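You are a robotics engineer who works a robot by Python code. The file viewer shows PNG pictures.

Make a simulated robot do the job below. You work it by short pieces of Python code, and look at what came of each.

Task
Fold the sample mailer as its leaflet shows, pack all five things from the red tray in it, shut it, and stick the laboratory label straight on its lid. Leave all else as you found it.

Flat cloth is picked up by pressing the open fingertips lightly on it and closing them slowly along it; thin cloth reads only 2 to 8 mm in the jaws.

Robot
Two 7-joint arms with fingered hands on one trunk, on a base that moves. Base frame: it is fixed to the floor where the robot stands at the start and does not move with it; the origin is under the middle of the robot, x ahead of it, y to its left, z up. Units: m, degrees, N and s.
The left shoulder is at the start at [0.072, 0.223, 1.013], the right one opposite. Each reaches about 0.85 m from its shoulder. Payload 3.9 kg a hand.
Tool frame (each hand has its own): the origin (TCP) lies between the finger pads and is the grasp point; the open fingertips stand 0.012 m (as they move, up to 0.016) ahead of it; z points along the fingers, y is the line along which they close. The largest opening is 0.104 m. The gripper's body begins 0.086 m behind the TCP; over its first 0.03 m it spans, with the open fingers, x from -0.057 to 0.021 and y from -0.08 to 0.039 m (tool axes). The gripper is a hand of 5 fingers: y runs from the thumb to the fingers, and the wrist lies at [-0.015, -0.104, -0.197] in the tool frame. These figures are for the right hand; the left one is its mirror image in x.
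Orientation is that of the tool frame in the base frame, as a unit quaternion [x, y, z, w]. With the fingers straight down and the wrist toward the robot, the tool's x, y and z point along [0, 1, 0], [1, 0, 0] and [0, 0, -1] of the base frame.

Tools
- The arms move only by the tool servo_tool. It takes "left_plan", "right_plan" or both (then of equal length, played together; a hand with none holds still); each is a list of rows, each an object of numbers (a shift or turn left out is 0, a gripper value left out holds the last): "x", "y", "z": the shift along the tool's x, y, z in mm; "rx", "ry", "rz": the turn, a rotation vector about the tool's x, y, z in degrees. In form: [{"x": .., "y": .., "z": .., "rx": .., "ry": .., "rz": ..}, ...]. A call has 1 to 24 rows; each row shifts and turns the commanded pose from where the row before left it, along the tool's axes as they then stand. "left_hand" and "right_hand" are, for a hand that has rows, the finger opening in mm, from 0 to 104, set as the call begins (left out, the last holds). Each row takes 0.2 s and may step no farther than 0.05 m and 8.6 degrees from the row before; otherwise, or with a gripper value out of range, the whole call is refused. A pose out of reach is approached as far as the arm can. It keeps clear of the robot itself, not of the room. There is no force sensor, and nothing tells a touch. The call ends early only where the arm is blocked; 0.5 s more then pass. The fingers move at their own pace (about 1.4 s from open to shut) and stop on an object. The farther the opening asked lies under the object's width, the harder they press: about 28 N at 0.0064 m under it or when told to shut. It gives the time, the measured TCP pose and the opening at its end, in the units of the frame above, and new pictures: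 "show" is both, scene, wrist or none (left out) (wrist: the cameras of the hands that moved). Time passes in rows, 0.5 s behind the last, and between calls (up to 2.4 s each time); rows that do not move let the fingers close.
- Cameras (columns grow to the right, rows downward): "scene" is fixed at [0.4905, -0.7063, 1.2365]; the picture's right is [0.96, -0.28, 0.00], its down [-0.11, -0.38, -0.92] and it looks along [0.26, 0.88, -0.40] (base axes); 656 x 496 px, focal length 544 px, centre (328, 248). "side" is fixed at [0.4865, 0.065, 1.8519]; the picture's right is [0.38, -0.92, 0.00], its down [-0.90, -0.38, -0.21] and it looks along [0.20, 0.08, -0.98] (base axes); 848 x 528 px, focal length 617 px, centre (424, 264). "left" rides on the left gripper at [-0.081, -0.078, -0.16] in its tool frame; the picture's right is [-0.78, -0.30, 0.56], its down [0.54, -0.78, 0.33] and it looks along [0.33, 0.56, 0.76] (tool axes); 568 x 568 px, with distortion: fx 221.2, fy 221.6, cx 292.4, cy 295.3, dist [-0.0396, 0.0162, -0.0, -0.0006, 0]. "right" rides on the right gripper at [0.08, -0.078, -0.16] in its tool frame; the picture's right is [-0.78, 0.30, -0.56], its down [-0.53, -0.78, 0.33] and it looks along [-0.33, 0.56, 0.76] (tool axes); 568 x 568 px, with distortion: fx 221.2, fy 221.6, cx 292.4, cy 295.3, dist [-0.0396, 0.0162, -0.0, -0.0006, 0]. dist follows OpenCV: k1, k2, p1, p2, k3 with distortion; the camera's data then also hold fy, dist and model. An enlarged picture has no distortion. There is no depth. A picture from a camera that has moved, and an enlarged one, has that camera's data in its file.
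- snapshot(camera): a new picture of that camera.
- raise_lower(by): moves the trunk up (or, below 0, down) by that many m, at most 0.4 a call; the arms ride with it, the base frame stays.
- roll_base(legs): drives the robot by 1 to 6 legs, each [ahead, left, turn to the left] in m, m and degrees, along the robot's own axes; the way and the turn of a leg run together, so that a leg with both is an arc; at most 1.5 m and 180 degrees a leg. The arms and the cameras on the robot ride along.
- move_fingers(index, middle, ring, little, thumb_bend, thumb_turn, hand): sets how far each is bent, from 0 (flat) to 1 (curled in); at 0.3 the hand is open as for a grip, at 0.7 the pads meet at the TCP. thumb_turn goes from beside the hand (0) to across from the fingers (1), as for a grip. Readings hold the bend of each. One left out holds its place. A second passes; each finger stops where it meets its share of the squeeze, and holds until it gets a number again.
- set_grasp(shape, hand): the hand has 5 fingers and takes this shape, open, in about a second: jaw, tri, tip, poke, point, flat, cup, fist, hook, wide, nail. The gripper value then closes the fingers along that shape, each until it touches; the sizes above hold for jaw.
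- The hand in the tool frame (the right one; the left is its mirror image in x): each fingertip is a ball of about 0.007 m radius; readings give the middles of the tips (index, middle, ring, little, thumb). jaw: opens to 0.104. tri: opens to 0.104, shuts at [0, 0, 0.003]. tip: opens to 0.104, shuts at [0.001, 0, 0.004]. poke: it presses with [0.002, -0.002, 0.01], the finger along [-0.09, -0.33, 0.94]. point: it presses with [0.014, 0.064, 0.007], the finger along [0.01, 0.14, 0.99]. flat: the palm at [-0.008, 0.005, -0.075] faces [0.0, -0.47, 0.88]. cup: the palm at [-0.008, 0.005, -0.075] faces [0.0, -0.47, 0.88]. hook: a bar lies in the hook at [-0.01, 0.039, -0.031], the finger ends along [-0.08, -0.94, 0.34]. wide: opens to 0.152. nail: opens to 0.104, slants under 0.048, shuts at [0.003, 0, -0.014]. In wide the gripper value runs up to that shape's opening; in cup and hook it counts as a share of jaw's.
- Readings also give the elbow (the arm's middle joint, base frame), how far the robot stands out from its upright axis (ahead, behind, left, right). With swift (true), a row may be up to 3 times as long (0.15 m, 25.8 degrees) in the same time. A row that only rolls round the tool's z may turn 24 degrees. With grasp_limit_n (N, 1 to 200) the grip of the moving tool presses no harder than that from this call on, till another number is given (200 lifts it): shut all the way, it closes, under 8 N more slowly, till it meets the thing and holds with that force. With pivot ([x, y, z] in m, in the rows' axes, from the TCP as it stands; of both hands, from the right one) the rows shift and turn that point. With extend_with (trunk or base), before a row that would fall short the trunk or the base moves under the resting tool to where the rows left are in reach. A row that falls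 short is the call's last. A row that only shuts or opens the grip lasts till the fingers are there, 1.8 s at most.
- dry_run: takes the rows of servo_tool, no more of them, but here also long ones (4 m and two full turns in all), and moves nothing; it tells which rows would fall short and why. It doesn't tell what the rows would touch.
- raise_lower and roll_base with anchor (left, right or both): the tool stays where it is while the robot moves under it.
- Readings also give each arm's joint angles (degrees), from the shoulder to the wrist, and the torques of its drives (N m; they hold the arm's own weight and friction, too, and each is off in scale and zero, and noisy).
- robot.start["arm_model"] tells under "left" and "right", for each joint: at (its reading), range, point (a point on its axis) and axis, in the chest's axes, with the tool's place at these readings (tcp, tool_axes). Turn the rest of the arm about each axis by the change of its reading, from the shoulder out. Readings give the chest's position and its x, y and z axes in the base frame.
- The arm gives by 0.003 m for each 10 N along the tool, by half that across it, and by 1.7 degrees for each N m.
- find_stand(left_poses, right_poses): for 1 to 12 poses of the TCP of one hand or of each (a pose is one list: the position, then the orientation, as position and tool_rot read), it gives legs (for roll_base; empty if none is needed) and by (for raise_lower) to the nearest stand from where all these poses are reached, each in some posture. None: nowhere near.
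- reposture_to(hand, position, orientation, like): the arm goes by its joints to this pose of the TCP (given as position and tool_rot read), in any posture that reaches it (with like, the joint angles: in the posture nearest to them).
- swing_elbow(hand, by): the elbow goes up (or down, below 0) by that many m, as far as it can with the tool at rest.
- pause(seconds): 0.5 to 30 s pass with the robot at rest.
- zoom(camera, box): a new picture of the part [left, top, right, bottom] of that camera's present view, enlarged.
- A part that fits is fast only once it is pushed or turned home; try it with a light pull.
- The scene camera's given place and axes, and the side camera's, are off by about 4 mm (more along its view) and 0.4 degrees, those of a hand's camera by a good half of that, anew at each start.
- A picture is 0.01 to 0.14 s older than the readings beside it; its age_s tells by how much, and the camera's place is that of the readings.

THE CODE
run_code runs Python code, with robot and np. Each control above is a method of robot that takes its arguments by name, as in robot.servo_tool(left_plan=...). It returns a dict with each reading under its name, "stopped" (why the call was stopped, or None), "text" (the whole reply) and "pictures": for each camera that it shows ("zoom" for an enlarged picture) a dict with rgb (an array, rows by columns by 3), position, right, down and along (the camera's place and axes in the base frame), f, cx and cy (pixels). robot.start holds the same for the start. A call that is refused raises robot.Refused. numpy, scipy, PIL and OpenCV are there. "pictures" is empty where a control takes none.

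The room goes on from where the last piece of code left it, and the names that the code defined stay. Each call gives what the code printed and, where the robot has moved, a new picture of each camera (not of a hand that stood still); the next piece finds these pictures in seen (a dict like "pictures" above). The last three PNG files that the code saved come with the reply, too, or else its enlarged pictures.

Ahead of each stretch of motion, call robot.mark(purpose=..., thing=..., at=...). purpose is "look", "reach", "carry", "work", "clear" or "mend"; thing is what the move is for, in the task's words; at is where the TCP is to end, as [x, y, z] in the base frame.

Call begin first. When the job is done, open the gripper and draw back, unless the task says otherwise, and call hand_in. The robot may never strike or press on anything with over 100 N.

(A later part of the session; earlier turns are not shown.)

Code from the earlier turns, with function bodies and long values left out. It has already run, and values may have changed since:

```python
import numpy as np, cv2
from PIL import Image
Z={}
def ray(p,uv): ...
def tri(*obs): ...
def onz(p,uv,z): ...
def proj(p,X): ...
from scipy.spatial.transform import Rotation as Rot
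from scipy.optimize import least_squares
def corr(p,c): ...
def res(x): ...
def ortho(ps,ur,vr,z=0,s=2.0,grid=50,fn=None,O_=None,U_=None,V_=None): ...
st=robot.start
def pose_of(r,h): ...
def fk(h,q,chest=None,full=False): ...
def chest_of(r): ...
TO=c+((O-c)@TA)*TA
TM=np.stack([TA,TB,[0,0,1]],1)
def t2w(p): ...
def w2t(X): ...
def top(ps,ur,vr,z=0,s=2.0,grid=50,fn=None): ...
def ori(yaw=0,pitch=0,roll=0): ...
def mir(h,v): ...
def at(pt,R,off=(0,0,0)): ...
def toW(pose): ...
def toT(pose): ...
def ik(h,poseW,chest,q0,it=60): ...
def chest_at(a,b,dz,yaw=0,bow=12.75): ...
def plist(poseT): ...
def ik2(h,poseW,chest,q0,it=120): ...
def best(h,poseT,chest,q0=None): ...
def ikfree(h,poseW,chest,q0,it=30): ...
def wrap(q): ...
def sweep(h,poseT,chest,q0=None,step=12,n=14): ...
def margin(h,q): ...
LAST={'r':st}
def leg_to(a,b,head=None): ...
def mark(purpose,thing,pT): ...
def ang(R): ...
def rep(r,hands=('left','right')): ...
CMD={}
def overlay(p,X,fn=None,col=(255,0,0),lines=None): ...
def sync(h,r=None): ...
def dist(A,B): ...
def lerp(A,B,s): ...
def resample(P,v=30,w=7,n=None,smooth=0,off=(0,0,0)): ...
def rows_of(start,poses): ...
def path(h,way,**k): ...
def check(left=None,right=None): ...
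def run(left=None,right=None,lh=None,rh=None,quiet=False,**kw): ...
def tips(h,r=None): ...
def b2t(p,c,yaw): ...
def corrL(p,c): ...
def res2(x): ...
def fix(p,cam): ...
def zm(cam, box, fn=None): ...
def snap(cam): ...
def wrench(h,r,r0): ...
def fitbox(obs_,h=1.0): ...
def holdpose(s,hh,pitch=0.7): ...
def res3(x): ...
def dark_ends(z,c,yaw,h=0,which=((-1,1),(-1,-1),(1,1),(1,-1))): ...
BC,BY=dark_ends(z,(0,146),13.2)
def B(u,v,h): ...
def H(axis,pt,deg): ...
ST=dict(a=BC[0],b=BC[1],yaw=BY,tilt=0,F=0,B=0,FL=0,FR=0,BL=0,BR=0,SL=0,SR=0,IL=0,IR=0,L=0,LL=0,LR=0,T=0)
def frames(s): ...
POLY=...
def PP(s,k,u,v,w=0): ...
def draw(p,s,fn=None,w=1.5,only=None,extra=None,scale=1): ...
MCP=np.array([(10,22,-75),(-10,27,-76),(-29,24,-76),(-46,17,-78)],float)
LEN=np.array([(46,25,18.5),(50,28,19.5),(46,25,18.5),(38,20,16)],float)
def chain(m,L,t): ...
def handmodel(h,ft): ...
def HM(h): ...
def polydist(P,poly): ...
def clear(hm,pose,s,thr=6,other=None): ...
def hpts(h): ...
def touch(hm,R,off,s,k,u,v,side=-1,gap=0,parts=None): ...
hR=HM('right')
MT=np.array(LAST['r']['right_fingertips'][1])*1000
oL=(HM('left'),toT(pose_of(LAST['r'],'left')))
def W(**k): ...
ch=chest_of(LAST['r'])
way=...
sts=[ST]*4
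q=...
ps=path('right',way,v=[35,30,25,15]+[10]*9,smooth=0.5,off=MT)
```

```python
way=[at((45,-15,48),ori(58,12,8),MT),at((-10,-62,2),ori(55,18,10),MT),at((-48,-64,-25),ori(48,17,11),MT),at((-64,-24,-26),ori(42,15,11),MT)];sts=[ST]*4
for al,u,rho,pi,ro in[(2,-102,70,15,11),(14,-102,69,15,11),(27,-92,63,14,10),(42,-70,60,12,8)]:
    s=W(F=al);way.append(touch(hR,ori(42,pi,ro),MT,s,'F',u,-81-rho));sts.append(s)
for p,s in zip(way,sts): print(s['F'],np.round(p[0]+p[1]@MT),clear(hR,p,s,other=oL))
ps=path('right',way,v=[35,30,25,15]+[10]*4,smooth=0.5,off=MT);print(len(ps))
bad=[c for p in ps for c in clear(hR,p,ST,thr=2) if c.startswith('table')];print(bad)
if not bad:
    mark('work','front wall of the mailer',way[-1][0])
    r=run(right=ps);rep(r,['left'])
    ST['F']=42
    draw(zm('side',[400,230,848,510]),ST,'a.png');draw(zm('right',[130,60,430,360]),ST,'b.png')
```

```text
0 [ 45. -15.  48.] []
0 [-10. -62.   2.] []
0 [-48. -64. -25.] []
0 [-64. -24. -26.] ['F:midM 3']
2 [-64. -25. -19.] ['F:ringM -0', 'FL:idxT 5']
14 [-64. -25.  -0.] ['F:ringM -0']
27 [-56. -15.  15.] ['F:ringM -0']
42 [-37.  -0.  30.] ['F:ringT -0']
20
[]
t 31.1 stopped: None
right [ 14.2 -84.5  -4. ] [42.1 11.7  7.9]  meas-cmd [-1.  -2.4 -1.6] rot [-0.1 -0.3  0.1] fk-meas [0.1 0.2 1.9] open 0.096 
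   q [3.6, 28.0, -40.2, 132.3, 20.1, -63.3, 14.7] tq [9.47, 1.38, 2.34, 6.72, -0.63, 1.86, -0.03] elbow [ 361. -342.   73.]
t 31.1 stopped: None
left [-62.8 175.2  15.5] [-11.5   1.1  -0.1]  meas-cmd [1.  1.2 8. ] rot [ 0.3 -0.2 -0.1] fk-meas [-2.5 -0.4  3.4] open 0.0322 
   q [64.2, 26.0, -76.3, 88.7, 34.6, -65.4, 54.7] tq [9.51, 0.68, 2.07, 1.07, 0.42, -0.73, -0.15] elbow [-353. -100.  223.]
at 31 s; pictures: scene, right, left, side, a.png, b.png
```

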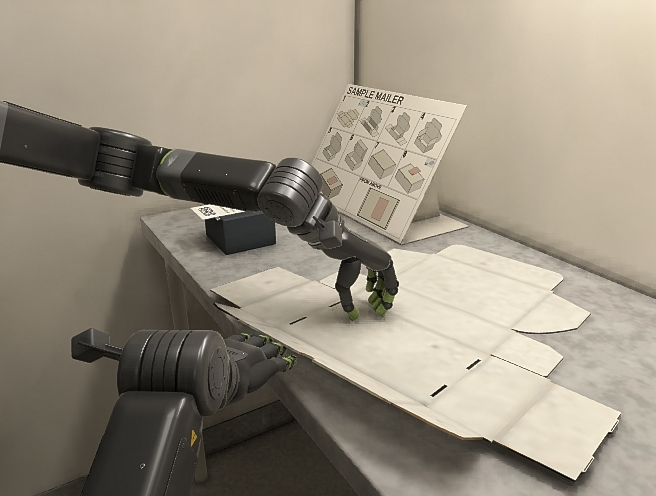

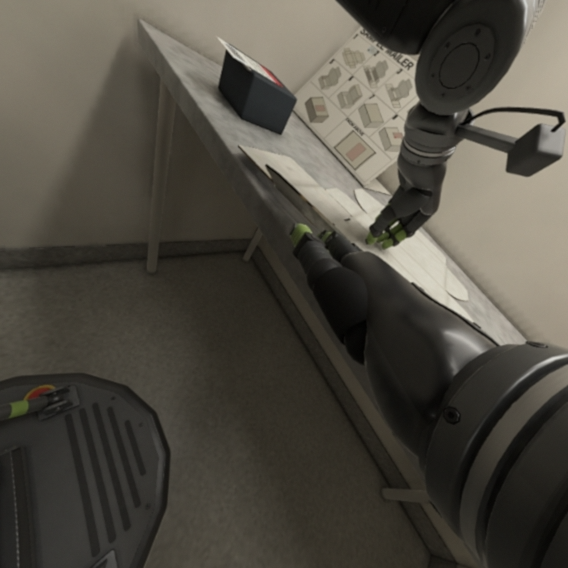

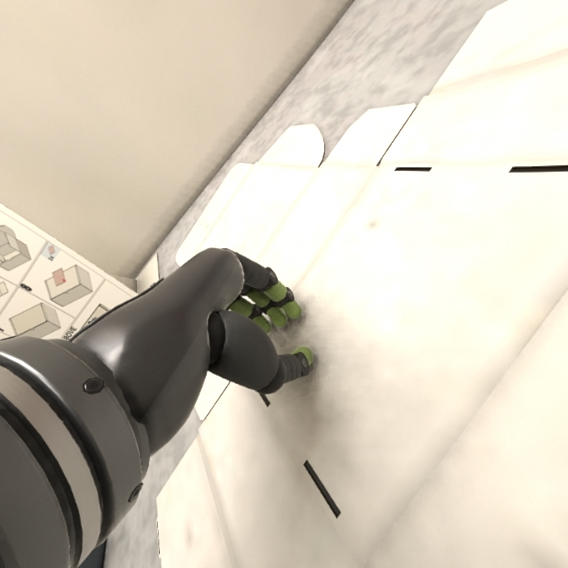

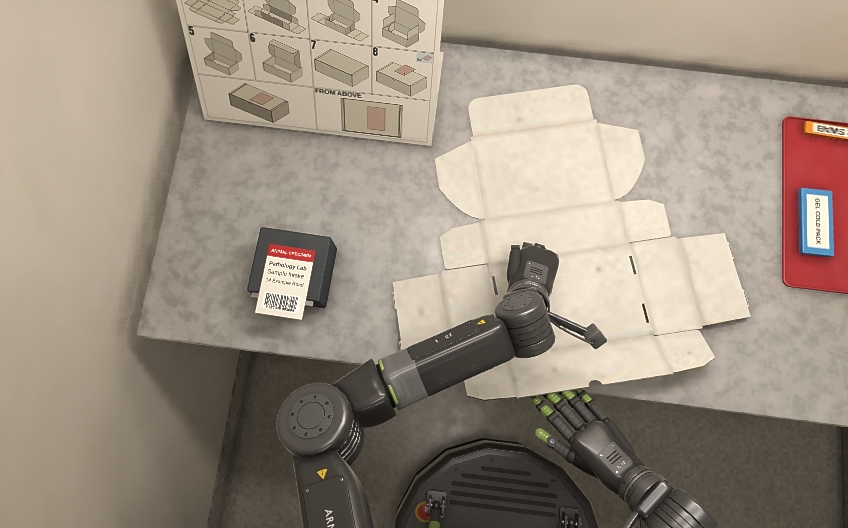

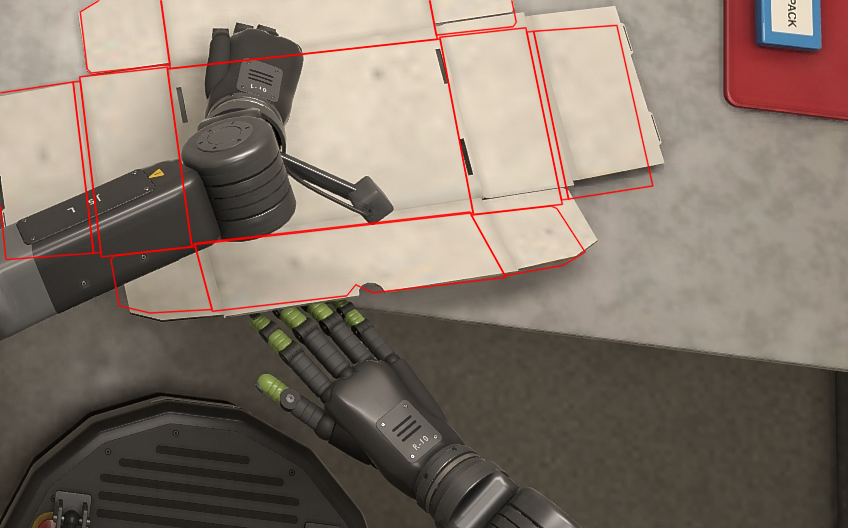

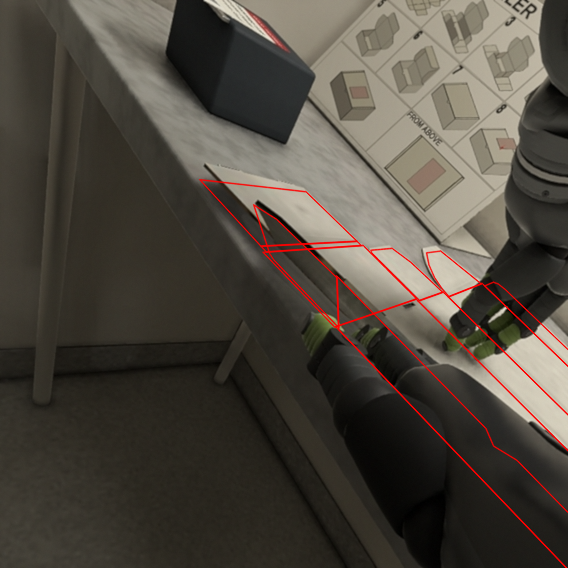

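```python
Z['a1']=zm('scene',[200,235,460,432],'a.png');Z['a2']=zm('scene',[380,300,640,496],'b.png');Z['a3']=zm('side',[385,190,765,426],'c.png')
print(np.round(tips('left'),1),np.round(tips('right'),1))
```

```text
[[ -53.1  194.5   11.8]
 [ -69.4  198.8   11.6]
 [ -85.2  201.9   15.9]
 [-100.6  207.3   27.7]
 [ -66.7  155.2   13. ]] [[-50.5 -22.1  42.1]
 [-42.1  -0.8  34.2]
 [-17.    7.9  33.9]
 [ 14.7   5.6  37.9]
 [-40.3 -72.1  57.7]]
at 31 s; pictures: a.png, b.png, c.png
```

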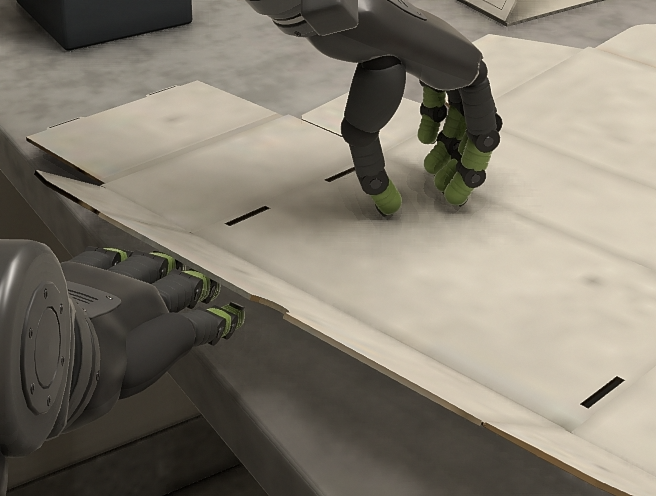

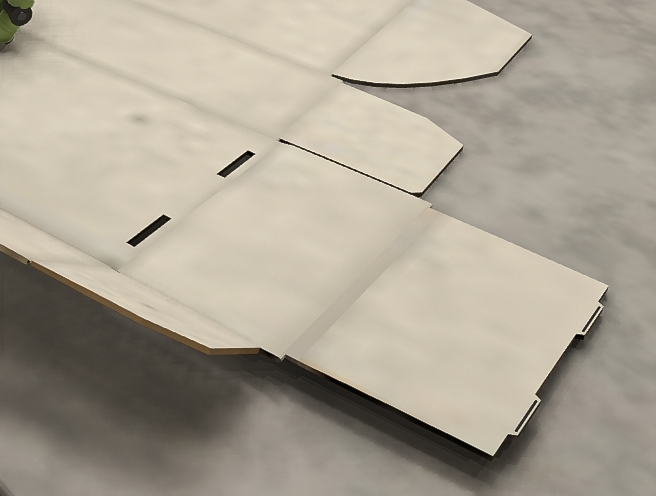

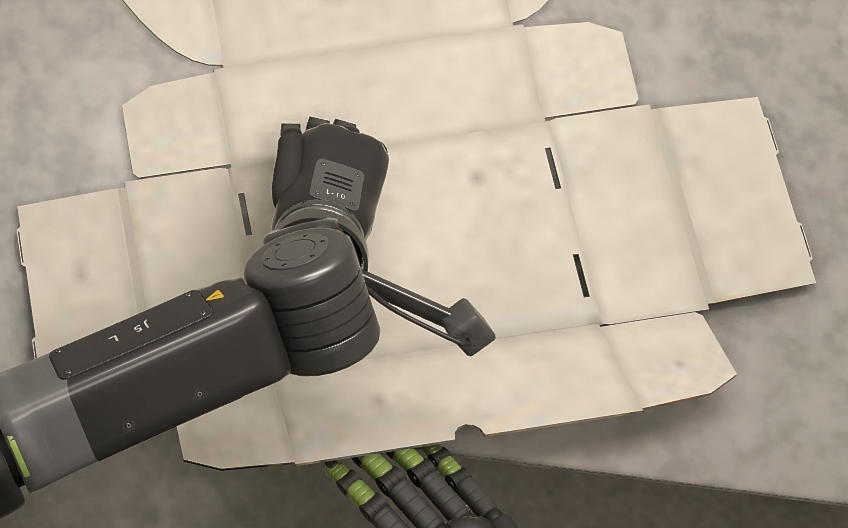

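```python
def frames(s):
    M=np.eye(4);M[:3,:3]=Rot.from_euler('ZXY',[s['yaw'],s.get('bp',0),s.get('br',0)],degrees=True).as_matrix();M[:3,3]=[s['a'],s['b'],-1.5+s.get('dh',0)]
    M=H((1,0,0),(0,0,-3),s['tilt'])@M
    f={'base':M};f['F']=M@H((-1,0,0),(0,-81,0),s['F']);f['B']=M@H((1,0,0),(0,81,0),s['B']);f['L']=f['B']@H((1,0,0),(0,162,0),s['L']);f['T']=f['L']@H((1,0,0),(0,321,0),s['T'])
    for k,g in(('L',-1),('R',1)):
        ax=(0,-g,0)
        f['F'+k]=f['F']@H(ax,(125*g,0,0),s['F'+k]);f['B'+k]=f['B']@H(ax,(125*g,0,0),s['B'+k]);f['L'+k]=f['L']@H(ax,(116.5*g,0,0),s['L'+k])
        f['S'+k]=M@H(ax,(128.2*g,0,0),s['S'+k]);i1=s.get('G'+k,s['I'+k]/2)
        f['G'+k]=f['S'+k]@H(ax,(209.3*g,0,0),i1);f['I'+k]=f['G'+k]@H(ax,(215.9*g,0,0),s['I'+k]-i1)
    return f
def fitst(ob,free,s0=None):
    s0=dict(s0 or ST)
    def rs(x):
        s=dict(s0);s.update(zip(free,x));f=frames(s);r=[]
        for p,uv,k,pt in ob:
            X=t2w((f[k]@np.array([pt[0],pt[1],pt[2] if len(pt)>2 else 1.5,1.]))[:3]);D=np.linalg.norm(X-p['position'])
            r+=list((proj(p,X)[0]-np.array(uv)-.5)*D/p['f']*1000)
        return np.concatenate([r,(x-x0)*0.01])
    x0=np.array([s0.get(k,0) for k in free],float);so=least_squares(rs,x0,loss='soft_l1',f_scale=1.5)
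    s0.update(zip(free,so.x));print({k:round(float(s0[k]),1) for k in free},'res mm',np.round(np.linalg.norm(rs(so.x)[:2*len(ob)].reshape(-1,2),axis=1),1));return s0
a1,a2,a3=Z['a1'],Z['a2'],Z['a3']
ob=[(a1,(229,225),'base',(-121.5,-59.7)),(a1,(267,207),'base',(-121.5,-26.5)),(a1,(585,405),'base',(121.5,-59.7)),(a2,(131,245),'base',(121.5,-59.7)),(a2,(251,151),'base',(121.5,59.7)),
(a3,(241,193),'base',(-121.5,59.7)),(a3,(548,148),'base',(121.5,59.7)),(a3,(586,296.5),'base',(121.5,-59.7)),
(a3,(643,409),'F',(125.3,-162,-1.5)),(a3,(296,464),'F',(-125.3,-162,-1.5)),(a1,(484,422),'F',(125.3,-162)),(a1,(286,312),'F',(11,-162)),
(a2,(495,452),'IR',(294.3,-75.4)),(a2,(608,286),'IR',(294.3,75.4)),(a3,(815,284),'IR',(294.3,-75.4)),(a3,(758,97),'IR',(294.3,75.4)),(a2,(463,146),'BR',(201.6,144)),(a3,(623,32),'BR',(201.6,144)),(a2,(532,37),'LR',(188.2,289))]
s=fitst(ob,['a','b','yaw','dh','bp','br','F','B','SR','L'])
print(np.round([PP(s,'base',u,v) for u in(-128,128) for v in(-81,81)],1))
```

```text
{'a': 2.1, 'b': 153.9, 'yaw': 15.6, 'dh': 7.3, 'bp': -4.8, 'br': -0.1, 'F': 29.4, 'B': 4.9, 'SR': 0.4, 'L': -0.6} res mm [0.3 1.4 0.5 0.3 0.9 0.8 0.1 0.5 2.2 0.6 1.  0.6 1.5 0.8 1.1 0.3 0.4 0.6
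 0.5]
[[ -99.5   41.7   12.4]
 [-142.9  197.2   -1.1]
 [ 147.1  110.6   12.7]
 [ 103.7  266.1   -0.8]]
at 31 s; pictures: none, as the robot has not moved
```

```python
ST.update(a=s['a'],b=s['b'],yaw=s['yaw'])
oL=(HM('left'),toT(pose_of(LAST['r'],'left')));hR=HM('right')
way=[];sts=[]
for al,u,rho,pi,ro in[(52,-82,64,11,7),(64,-82,63,9,5),(76,-81,62,7,3),(88,-80,61,5,2)]:
    s_=W(F=al);way.append(touch(hR,ori(42,pi,ro),MT,s_,'F',u,-81-rho));sts.append(s_)
print(np.round(CMD['right'][0]+CMD['right'][1]@MT))
for p,s_ in zip(way,sts): print(s_['F'],np.round(p[0]+p[1]@MT),clear(hR,p,s_,other=oL),clear(oL[0],oL[1],s_))
ps=path('right',way,v=8,smooth=0.5,off=MT);check(right=ps)
mark('work','front wall of the mailer',way[-1][0])
r=run(right=ps);rep(r,['left'])
ST['F']=88
draw(zm('side',[400,200,848,480]),ST,'a.png');draw(zm('scene',[200,190,640,496]),ST,'b.png');
```

```text
[-37.  -0.  30.]
52 [-41.   4.  39.] ['F:ringT -0'] ['base:midT 5']
64 [-44.  13.  48.] ['F:ringT -0'] ['base:midT 5']
76 [-46.  25.  55.] ['F:ringT -0'] ['base:midT 5']
88 [-49.  39.  59.] ['F:ringT -0'] ['base:midT 5']
right every row is in reach
right 
t 33.0 stopped: None
right [  7.3 -44.   37.9] [42.2  4.9  2. ]  meas-cmd [-1.3 -1.4  0.4] rot [-0.1 -0.   0.2] fk-meas [-0.9 -1.5  2. ] open 0.096 
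   q [18.9, 20.1, -42.1, 130.3, 22.0, -84.0, 15.2] tq [11.2, -1.0, 1.92, 4.72, -0.77, 1.45, -0.01] elbow [ 318. -260.   68.]
t 33.0 stopped: None
left [-65.9 174.8  12.3] [-11.5   0.8   0.1]  meas-cmd [-2.   0.8  4.8] rot [ 0.1  0.1 -0.1] fk-meas [-0.4 -1.5  2.1] open 0.0355 
   q [64.0, 26.0, -76.6, 88.6, 34.4, -65.3, 54.8] tq [13.21, 0.72, 4.72, 2.27, -0.01, -0.02, -0.02] elbow [-354.  -98.  217.]
at 33 s; pictures: scene, right, left, side, a.png, b.png
```

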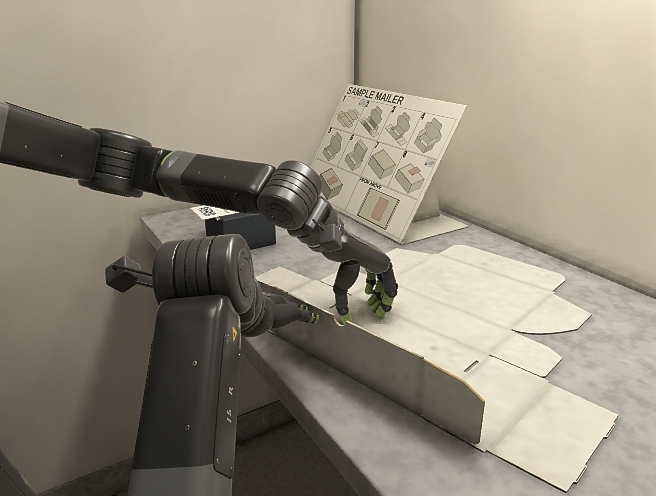

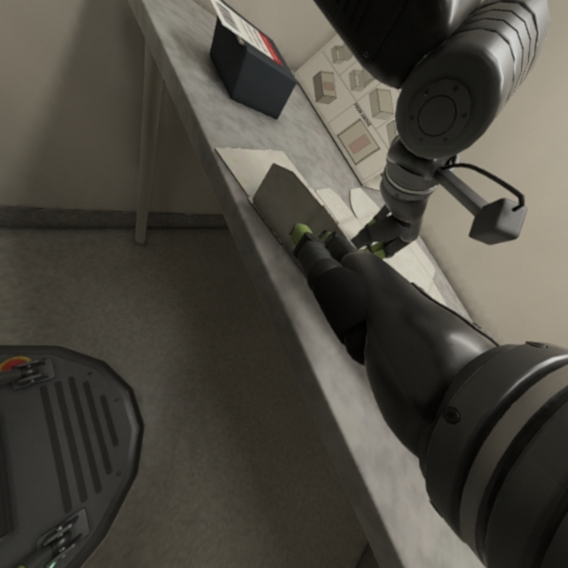

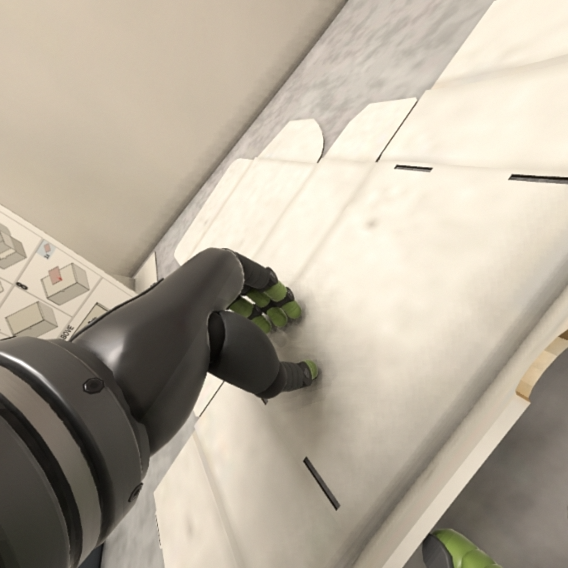

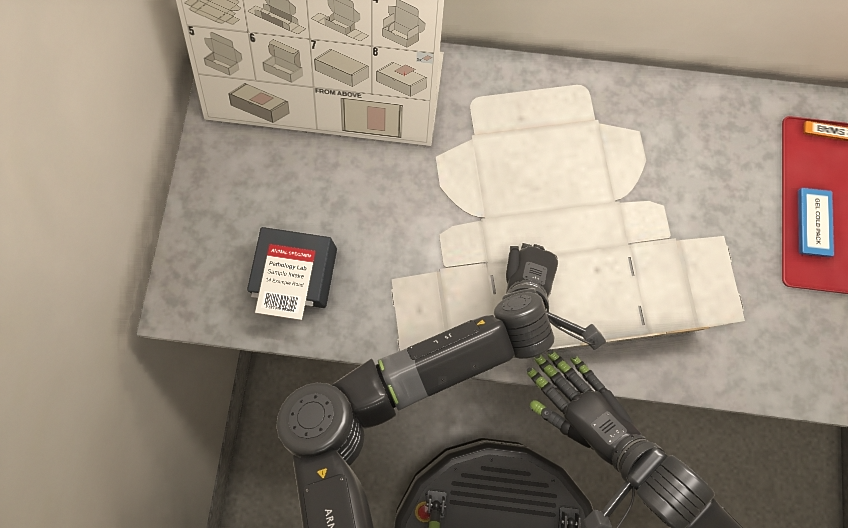

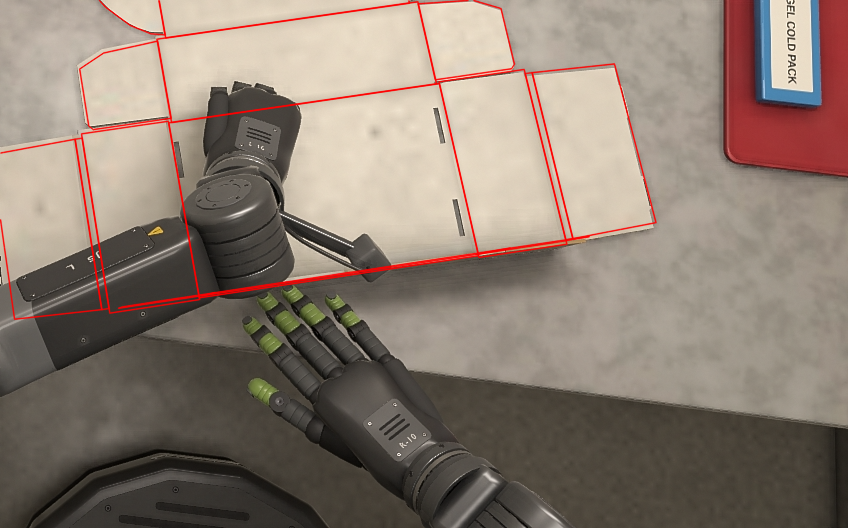

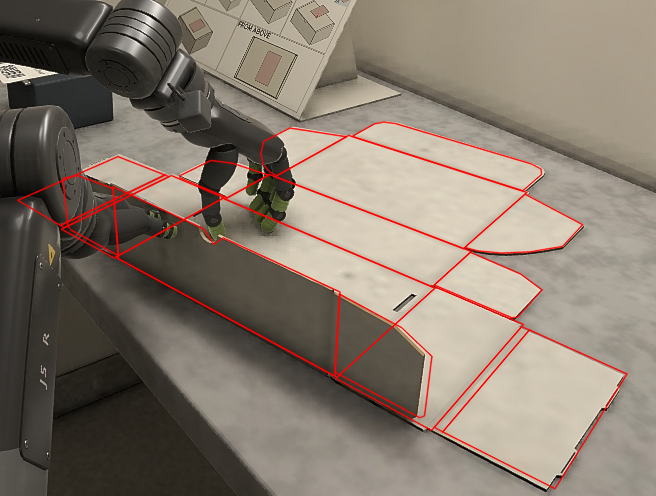

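```python
z=zm('side',[385,190,765,426]);c,y=dark_ends(z,(ST['a'],ST['b']-1),ST['yaw'],which=((-1,1),(1,1),(1,-1)));ST.update(a=c[0],b=c[1],yaw=y)
way=[];sts=[]
for al,u,rho,pi,ro in[(98,-80,61,4,1),(108,-80,61,3,0),(118,-80,61,2,0),(104,-80,61,3,0),(90,-80,61,4,0),(72,-76,64,5,0)]:
    s_=W(F=al);way.append(touch(hR,ori(42,pi,ro),MT,s_,'F',u,-81-rho));sts.append(s_)
for p,s_ in zip(way,sts): print(s_['F'],np.round(p[0]+p[1]@MT),clear(hR,p,s_,other=oL),clear(oL[0],oL[1],s_))
ps=path('right',way[:3],v=7,off=MT);ps+=[ps[-1]]*2;ps+=resample([way[2]]+way[3:],v=12,off=MT);check(right=ps)
mark('work','front wall of the mailer',way[2][0])
r=run(right=ps);rep(r,['left'])
Z['a2']=zm('scene',[330,290,600,494],'b.png');Z['a3']=zm('side',[500,200,780,374],'a.png')
```

```text
fit [  3.8 146.8] 16.06 res 4.8
98 [-50.  44.  61.] ['F:ringT -0'] ['base:midT 5']
108 [-53.  56.  60.] ['F:ringT -0'] ['base:midT 5']
118 [-56.  67.  56.] ['F:midT -0'] ['base:midT 5']
104 [-52.  51.  60.] ['F:ringT -0'] ['base:midT 5']
90 [-47.  34.  60.] ['F:ringT -0'] ['base:midT 5']
72 [-37.  14.  54.] ['F:ringT -0'] ['base:midT 5']
right every row is in reach
right 
t 36.0 stopped: None
right [ 19.8 -67.1  33.4] [41.9  4.9  0.1]  meas-cmd [-1.1 -0.2  0.9] rot [-0.2 -0.  -0.1] fk-meas [-0.7 -0.8  1.8] open 0.096 
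   q [14.9, 22.4, -43.1, 134.9, 18.0, -84.3, 15.4] tq [8.18, 0.72, 0.98, 5.05, -0.2, 0.96, -0.15] elbow [ 333. -284.   65.]
t 36.0 stopped: None
left [-66.3 175.   12.2] [-11.5   0.8   0.1]  meas-cmd [-2.5  0.9  4.7] rot [ 0.1  0.1 -0.1] fk-meas [ 0.2 -1.7  1.9] open 0.03 
   q [63.9, 26.0, -76.6, 88.6, 34.3, -65.2, 54.8] tq [13.6, -0.17, 4.68, 2.39, 0.07, -0.07, 0.03] elbow [-354.  -95.  222.]
at 36 s; pictures: scene, right, left, side, b.png, a.png
```

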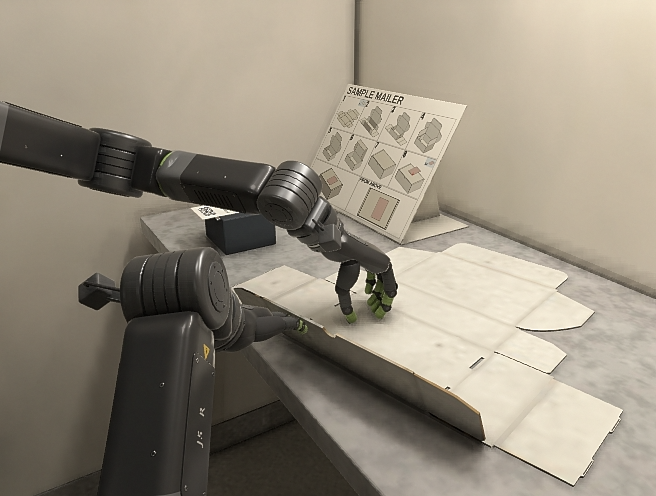

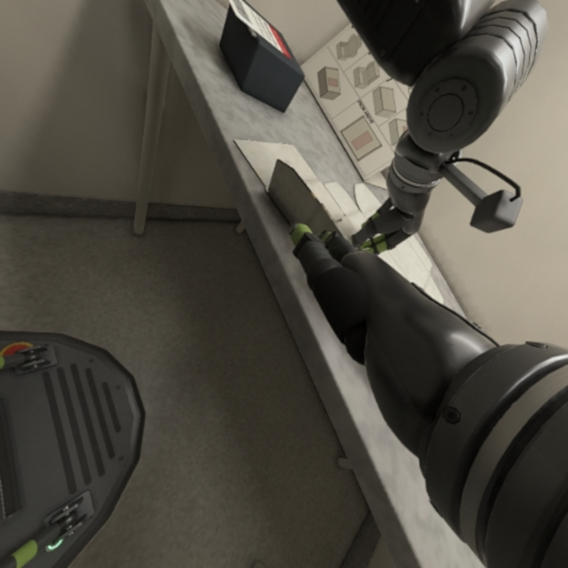

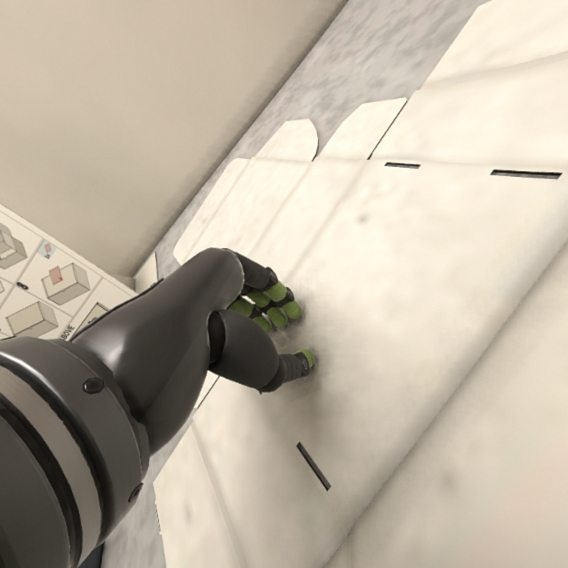

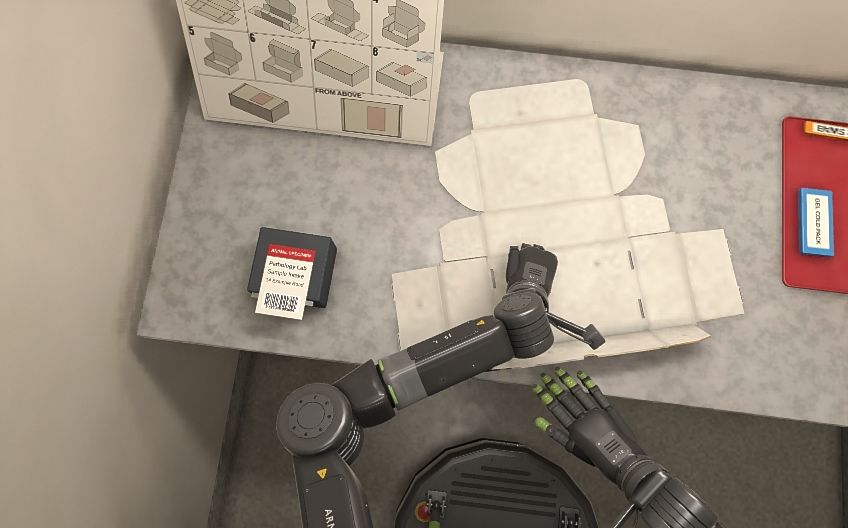

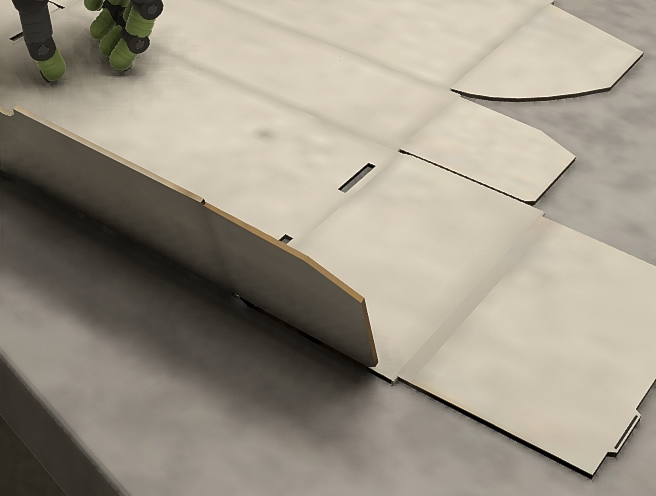

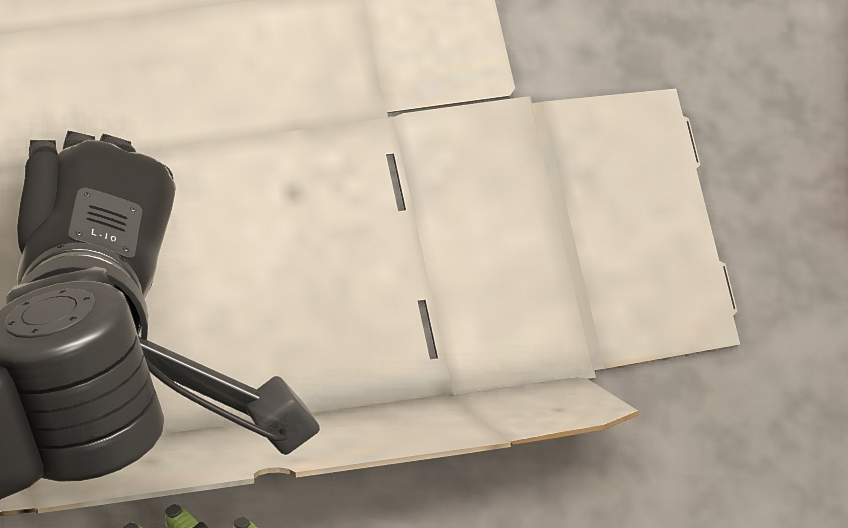

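```python
a2,a3=Z['a2'],Z['a3']
ob=[(a3,(390,154),'base',(121.5,59.7)),(a3,(434,358.5),'base',(121.5,-59.7)),(a2,(372,164),'base',(121.5,59.7)),(a3,(740,344),'IR',(294.3,-75.4)),(a3,(676,89),'IR',(294.3,75.4)),(a2,(592,473),'IR',(294.3,-75.4)),(a2,(643,52),'LR',(188.2,289)),
(a2,(205,200),'F',(125.3,-162)),(a3,(511,444),'F',(125.3,-162)),(a3,(294,472),'F',(11,-162)),(a2,(18,107),'F',(11,-162)),(a2,(365,297),'FR',(201.6,-144)),(a3,(637,411),'FR',(201.6,-144))]
s=fitst(ob,['a','b','yaw','dh','F','FR'])
hm=HM('right');print(clear(hm,toT(pose_of(LAST['r'],'right')),s,thr=30))
for al in range(90,125,3):
    print(al,clear(hm,way[2],{**s,'F':al},thr=30)[:2])
```

```text
{'a': -1.8, 'b': 164.9, 'yaw': 14.9, 'dh': 0.7, 'F': 64.2, 'FR': 0.5} res mm [0.4 0.6 0.3 0.7 0.3 0.3 0.7 0.1 0.6 1.4 0.8 0.5 0.3]
['F:ringT 6']
90 ['F:midT -7', 'FL:idxT 23']
93 ['F:ringT -7', 'FL:idxT 25']
96 ['F:ringT -8', 'FL:idxT 27']
99 ['F:ringT -5', 'FL:idxT 29']
102 ['F:ringT -2']
105 ['F:ringT 2']
108 ['F:ringT 6']
111 ['F:ringT 9']
114 ['F:ringT 12']
117 ['F:ringT 16']
120 ['F:ringT 19']
123 ['F:midT 22']
at 36 s; pictures: none, as the robot has not moved
```

```python
ST.update(a=s['a'],b=s['b'],yaw=s['yaw'],F=s['F'])
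JAW={h:np.array(st[h+'_fingertips'])*1000 for h in('left','right')}
def Bp(u,v,h): return b2t((u,v,h),(ST['a'],ST['b']),ST['yaw'])
def oB(yaw=0,pitch=0,roll=0): return ori(yaw+ST['yaw'],pitch,roll)
hJ=handmodel('left',JAW['left']);tipL=(JAW['left'][0]+JAW['left'][1])/2
for v in(-25,-10,5):
  for pi in(-10,0,10):
    p=at(Bp(0,v,7.5),oB(0,pi),tipL);print(v,pi,clear(hJ,p,W(F=88,B=130),thr=25))
hL=HM('left');print(np.round(np.linalg.inv(frames(ST)['base'])@np.append(CMD['left'][0],1)))
for u,v,y in[(-55,27,-26),(-60,50,-26),(-60,50,-45)]:
    print(u,v,y,clear(hL,(Bp(u,v,12),oB(y)),W(F=140),thr=40))
```

```text
-25 -10 ['base:midT 0', 'F:thB 12', 'L:wrist 16', 'T:wrist -27', 'table:midT 3']
-25 0 ['base:midT 0', 'F:palm 3', 'T:wrist 17', 'table:midT 3']
-25 10 ['base:midT 0', 'F:palm -10', 'table:thT -7']
-10 -10 ['base:midT 0', 'F:thB -0', 'B:midP 17', 'L:wrist 1', 'T:wrist -41', 'table:midT 3']
-10 0 ['base:midT 0', 'F:thB 4', 'B:midP 24', 'L:midP 21', 'T:wrist 3', 'table:midT 3']
-10 10 ['base:midT 0', 'F:palm -7', 'table:thT -7']
5 -10 ['base:midT 0', 'F:thP -10', 'B:midP 4', 'L:wrist -14', 'T:wrist -53', 'table:midT 3']
5 0 ['base:midT 0', 'F:thB -9', 'B:midP 10', 'L:midP 9', 'T:wrist -9', 'table:midT 3']
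5 10 ['base:midT 0', 'F:palm -4', 'B:midP 17', 'L:midP 15', 'table:thT -7']
[-58.  25.   9.   1.]
-55 27 -26 ['base:midT 1', 'F:thP 5', 'B:midM 15', 'table:midT 4']
-60 50 -26 ['base:midT 1', 'F:thP 28', 'B:midT 3', 'BL:litT 36', 'SL:litT 39', 'table:midT 4']
-60 50 -45 ['base:midT 1', 'F:thB 33', 'B:midT 4', 'table:midT 4']
at 36 s; pictures: none, as the robot has not moved
```

```python
p=CMD['left'];Rl=p[1]
mark('reach','sample mailer',Bp(-60,50,5))
r=run(left=path('left',[(p[0]+[0,2,9],Rl),(Bp(-60,50,17),Rl),(Bp(-60,50,11),Rl),(Bp(-60,50,4.8),Rl)],v=[9,13,6,3.2]))
oL=(HM('left'),toT(pose_of(LAST['r'],'left')));hR=HM('right')
way=[];sts=[]
for al,u,rho,pi,ro in[(66,-72,71,5,0),(80,-72,71,4,0),(94,-72,70,3,0),(108,-70,70,2,0),(120,-68,70,1,0),(132,-66,70,0,0)]:
    s_=W(F=al);way.append(touch(hR,ori(40,pi,ro),MT,s_,'F',u,-81-rho));sts.append(s_)
for p,s_ in zip(way,sts): print(s_['F'],np.round(p[0]+p[1]@MT),clear(hR,p,s_,other=oL),clear(oL[0],oL[1],s_))
ps=path('right',way,v=8,smooth=0.5,off=MT);check(right=ps)
```

```text
t 37.7 stopped: None
left [-73.3 196.2  12.6] [-11.7   0.7   0.1]  meas-cmd [-0.7 -1.6  7.8] rot [ 0.   0.  -0.2] fk-meas [0.1 0.3 1.1] open 0.0313 
   q [64.6, 24.8, -75.5, 82.9, 36.5, -62.4, 50.6] tq [13.29, -0.15, 3.98, 0.94, -0.14, 0.04, -0.02] elbow [-345.  -92.  222.]
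66 [-39.  24.  56.] ['F:ringT -0'] ['base:midT 2', 'B:midT 4', 'table:midT 5']
80 [-43.  41.  66.] ['F:ringT -0'] ['base:midT 2', 'B:midT 4', 'table:midT 5']
94 [-48.  60.  69.] ['F:ringT -0'] ['base:midT 2', 'B:midT 4', 'table:midT 5']
108 [-52.  79.  68.] ['F:ringT -0'] ['base:midT 2', 'B:midT 4', 'table:midT 5']
120 [-54.  95.  64.] ['F:midT -0'] ['base:midT 2', 'B:midT 4', 'table:midT 5']
132 [-55. 109.  56.] ['F:midT -0'] ['base:midT 2', 'B:midT 4', 'table:midT 5']
right every row is in reach
right
at 38 s; pictures: scene, left, side
```

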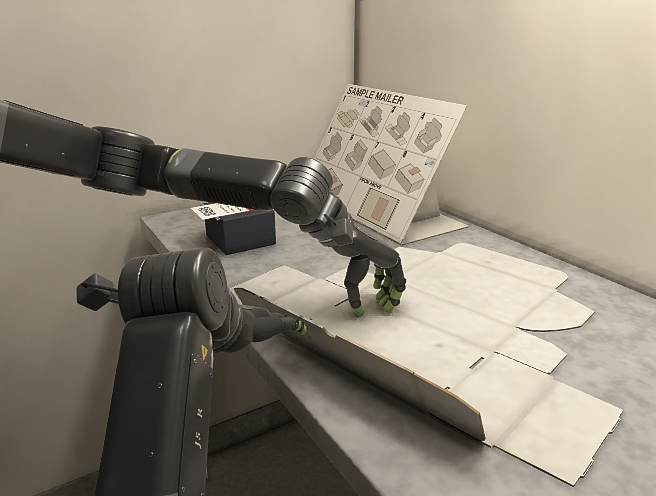

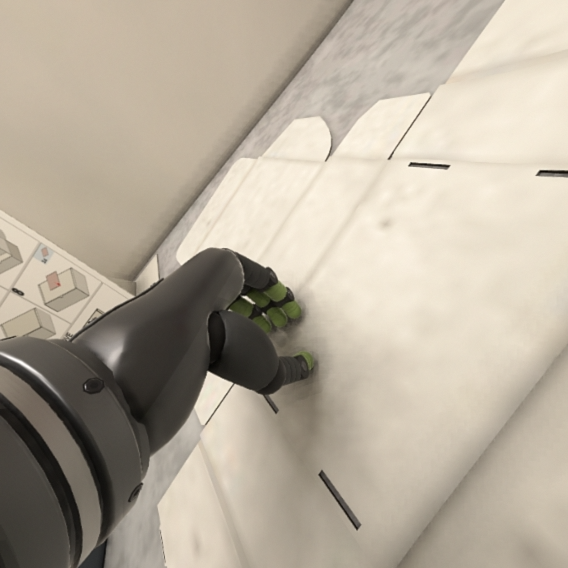

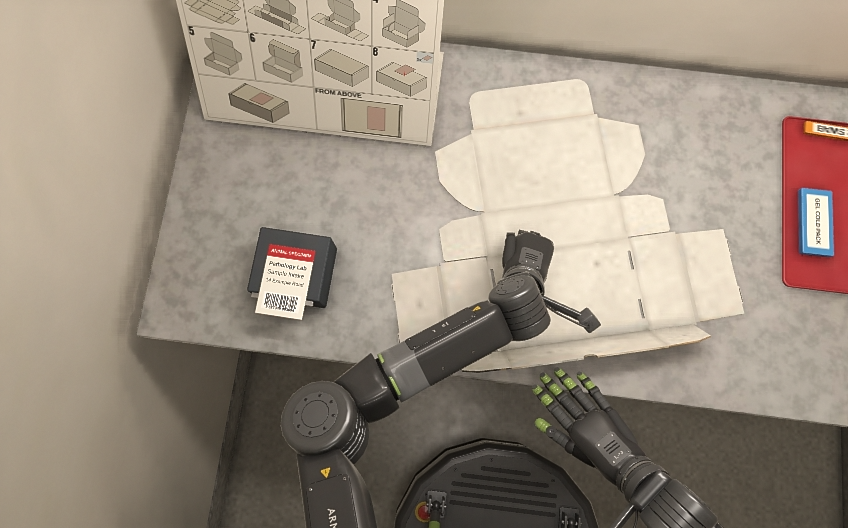

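```python
mark('work','front wall of the mailer',way[-1][0])
rfree=LAST['r']
r=run(right=ps);rep(r,['left']);print(wrench('right',r,rfree),np.round(tips('right'),1))
ST['F']=132
Z['a2']=zm('scene',[330,290,600,494]);Z['a3']=zm('side',[500,200,780,374])
draw(Z['a2'],ST,'b.png');draw(Z['a3'],ST,'a.png');
```

```text
t 40.8 stopped: None
right [-1.  23.1 44.8] [40.2  0.3 -0.2]  meas-cmd [-2.  -1.1  1.6] rot [0.3 0.1 0.2] fk-meas [-0.2 -1.2  1.4] open 0.096 
   q [29.5, 13.4, -40.8, 116.6, 24.4, -88.8, 12.1] tq [13.3, -1.4, 1.94, 3.87, -0.67, 1.13, 0.03] elbow [ 284. -203.   81.]
t 40.8 stopped: None
left [-72.6 198.7  12.7] [-11.7   1.   -0. ]  meas-cmd [0.  0.9 7.9] rot [ 0.3 -0.1 -0.2] fk-meas [-0.9 -1.   0.6] open 0.0304 
   q [64.6, 24.8, -75.5, 82.8, 36.4, -62.3, 50.7] tq [12.44, 0.01, 3.52, 1.4, 0.07, -0.2, -0.05] elbow [-345.  -92.  222.]
[-5.7  9.5  0.8] [[-73.   88.9  70.9]
 [-61.6 110.8  65.2]
 [-39.9 118.6  69. ]
 [ -7.6 115.9  81.5]
 [-68.   39.9  91.2]]
at 41 s; pictures: scene, right, side, b.png, a.png
```

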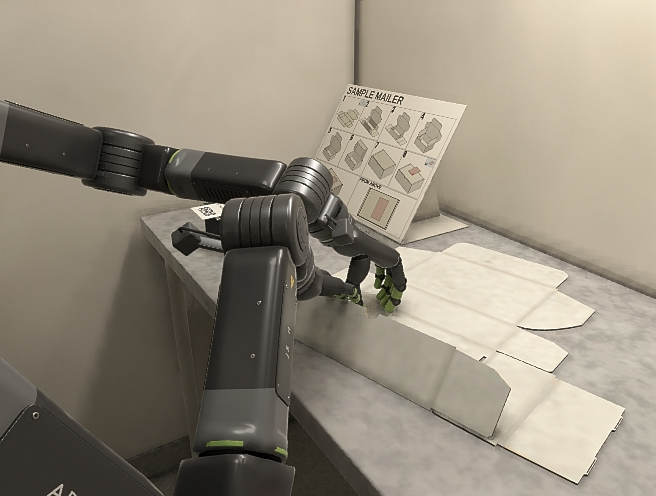

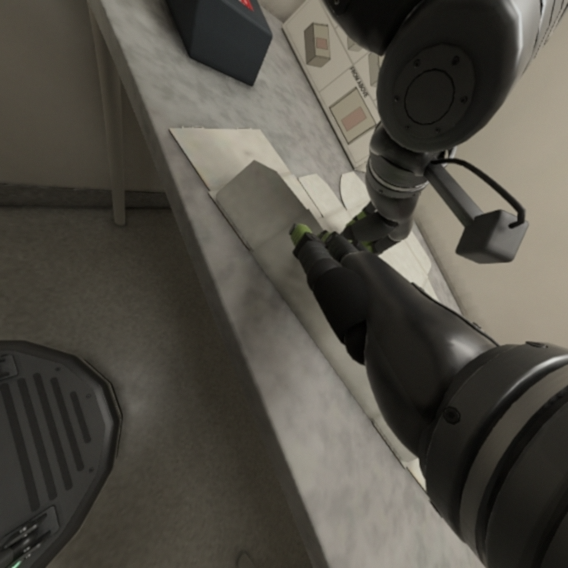

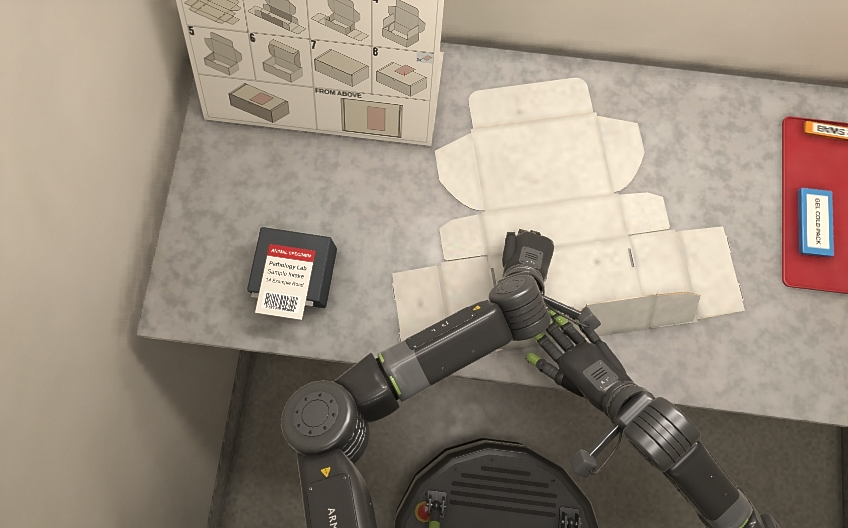

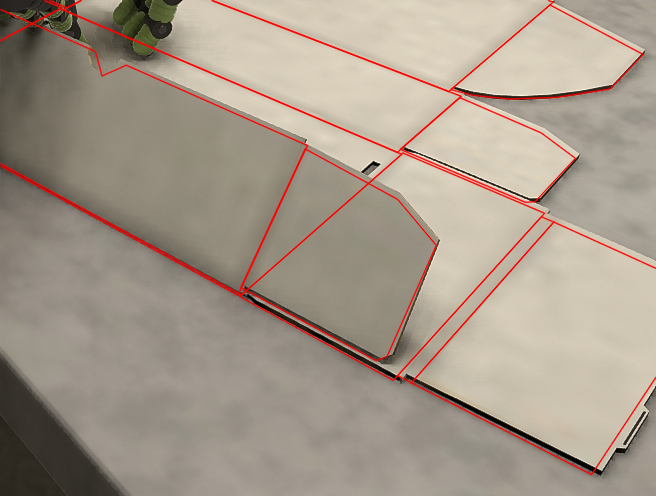

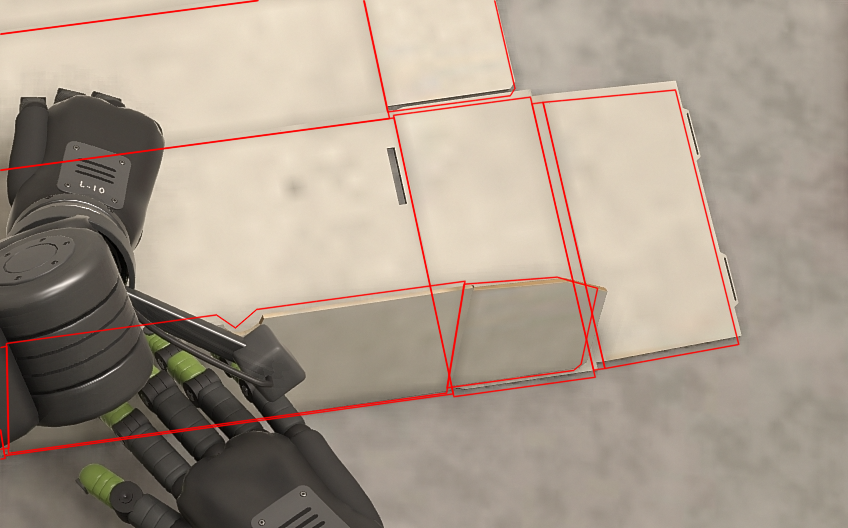

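```python
a2,a3=Z['a2'],Z['a3'];print(r['right_fingertips'],r['right_bend'])
ob=[(a3,(391,148),'base',(121.5,59.7)),(a2,(376,162),'base',(121.5,59.7)),(a3,(740,337),'IR',(294.3,-75.4)),(a3,(675,81),'IR',(294.3,75.4)),(a2,(601,470),'IR',(294.3,-75.4)),(a2,(644,49),'LR',(188.2,289)),
(a2,(306,138),'F',(125.3,-162,-1.5)),(a3,(473,288),'F',(125.3,-162,-1.5)),(a3,(263,320),'F',(11,-162,-1.5)),(a2,(438,238),'FR',(201.6,-144,-1.5)),(a3,(607,291),'FR',(201.6,-144,-1.5))]
s=fitst(ob,['a','b','yaw','F','FR'])
```

```text
[[0.0124, 0.0969, -0.0256], [-0.0104, 0.1062, -0.0198], [-0.032, 0.0981, -0.0236], [-0.055, 0.0753, -0.0362], [0.0402, 0.0563, -0.0462]] [0.0, 0.01, 0.0, 0.01, 0.7, 0.0]
{'a': -1.3, 'b': 167.8, 'yaw': 15.3, 'F': 126.0, 'FR': 0.1} res mm [0.4 0.9 1.2 0.6 0.4 1.6 0.5 0.9 1.5 0.6 0.5]
at 41 s; pictures: none, as the robot has not moved
```

```python
ST.update(a=s['a'],b=s['b'],yaw=s['yaw'],F=126)
hR=HM('right');MT=np.array(LAST['r']['right_fingertips'][1])*1000
p=CMD['right'];n=frames(ST)['F'][:3,2]
way=[(p[0]+n*4,p[1])]
back=[touch(hR,ori(40,2,0),MT,W(F=al),'F',-64,-81-70) for al in(112,92,68)]
ps=way*2+resample(way+back,v=15,smooth=0.5)
mark('clear','front wall of the mailer',back[-1][0])
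r=run(right=ps)
ST['F']=88
Z['a2']=zm('scene',[330,290,600,494]);Z['a3']=zm('side',[500,200,780,374])
draw(Z['a2'],ST,'b.png');draw(Z['a3'],ST,'a.png');
```

```text
t 43.1 stopped: None
right [ 25.2 -50.1  37.6] [40.2  2.6 -0. ]  meas-cmd [-2.7 -0.3  1.8] rot [0.5 0.4 0.2] fk-meas [ 0.4 -1.1  1.4] open 0.096 
   q [18.0, 20.9, -41.5, 132.5, 20.1, -88.0, 15.6] tq [9.24, 0.81, 1.09, 3.57, -0.4, 0.01, 0.1] elbow [ 325. -264.   67.]
at 43 s; pictures: scene, right, side, b.png, a.png
```

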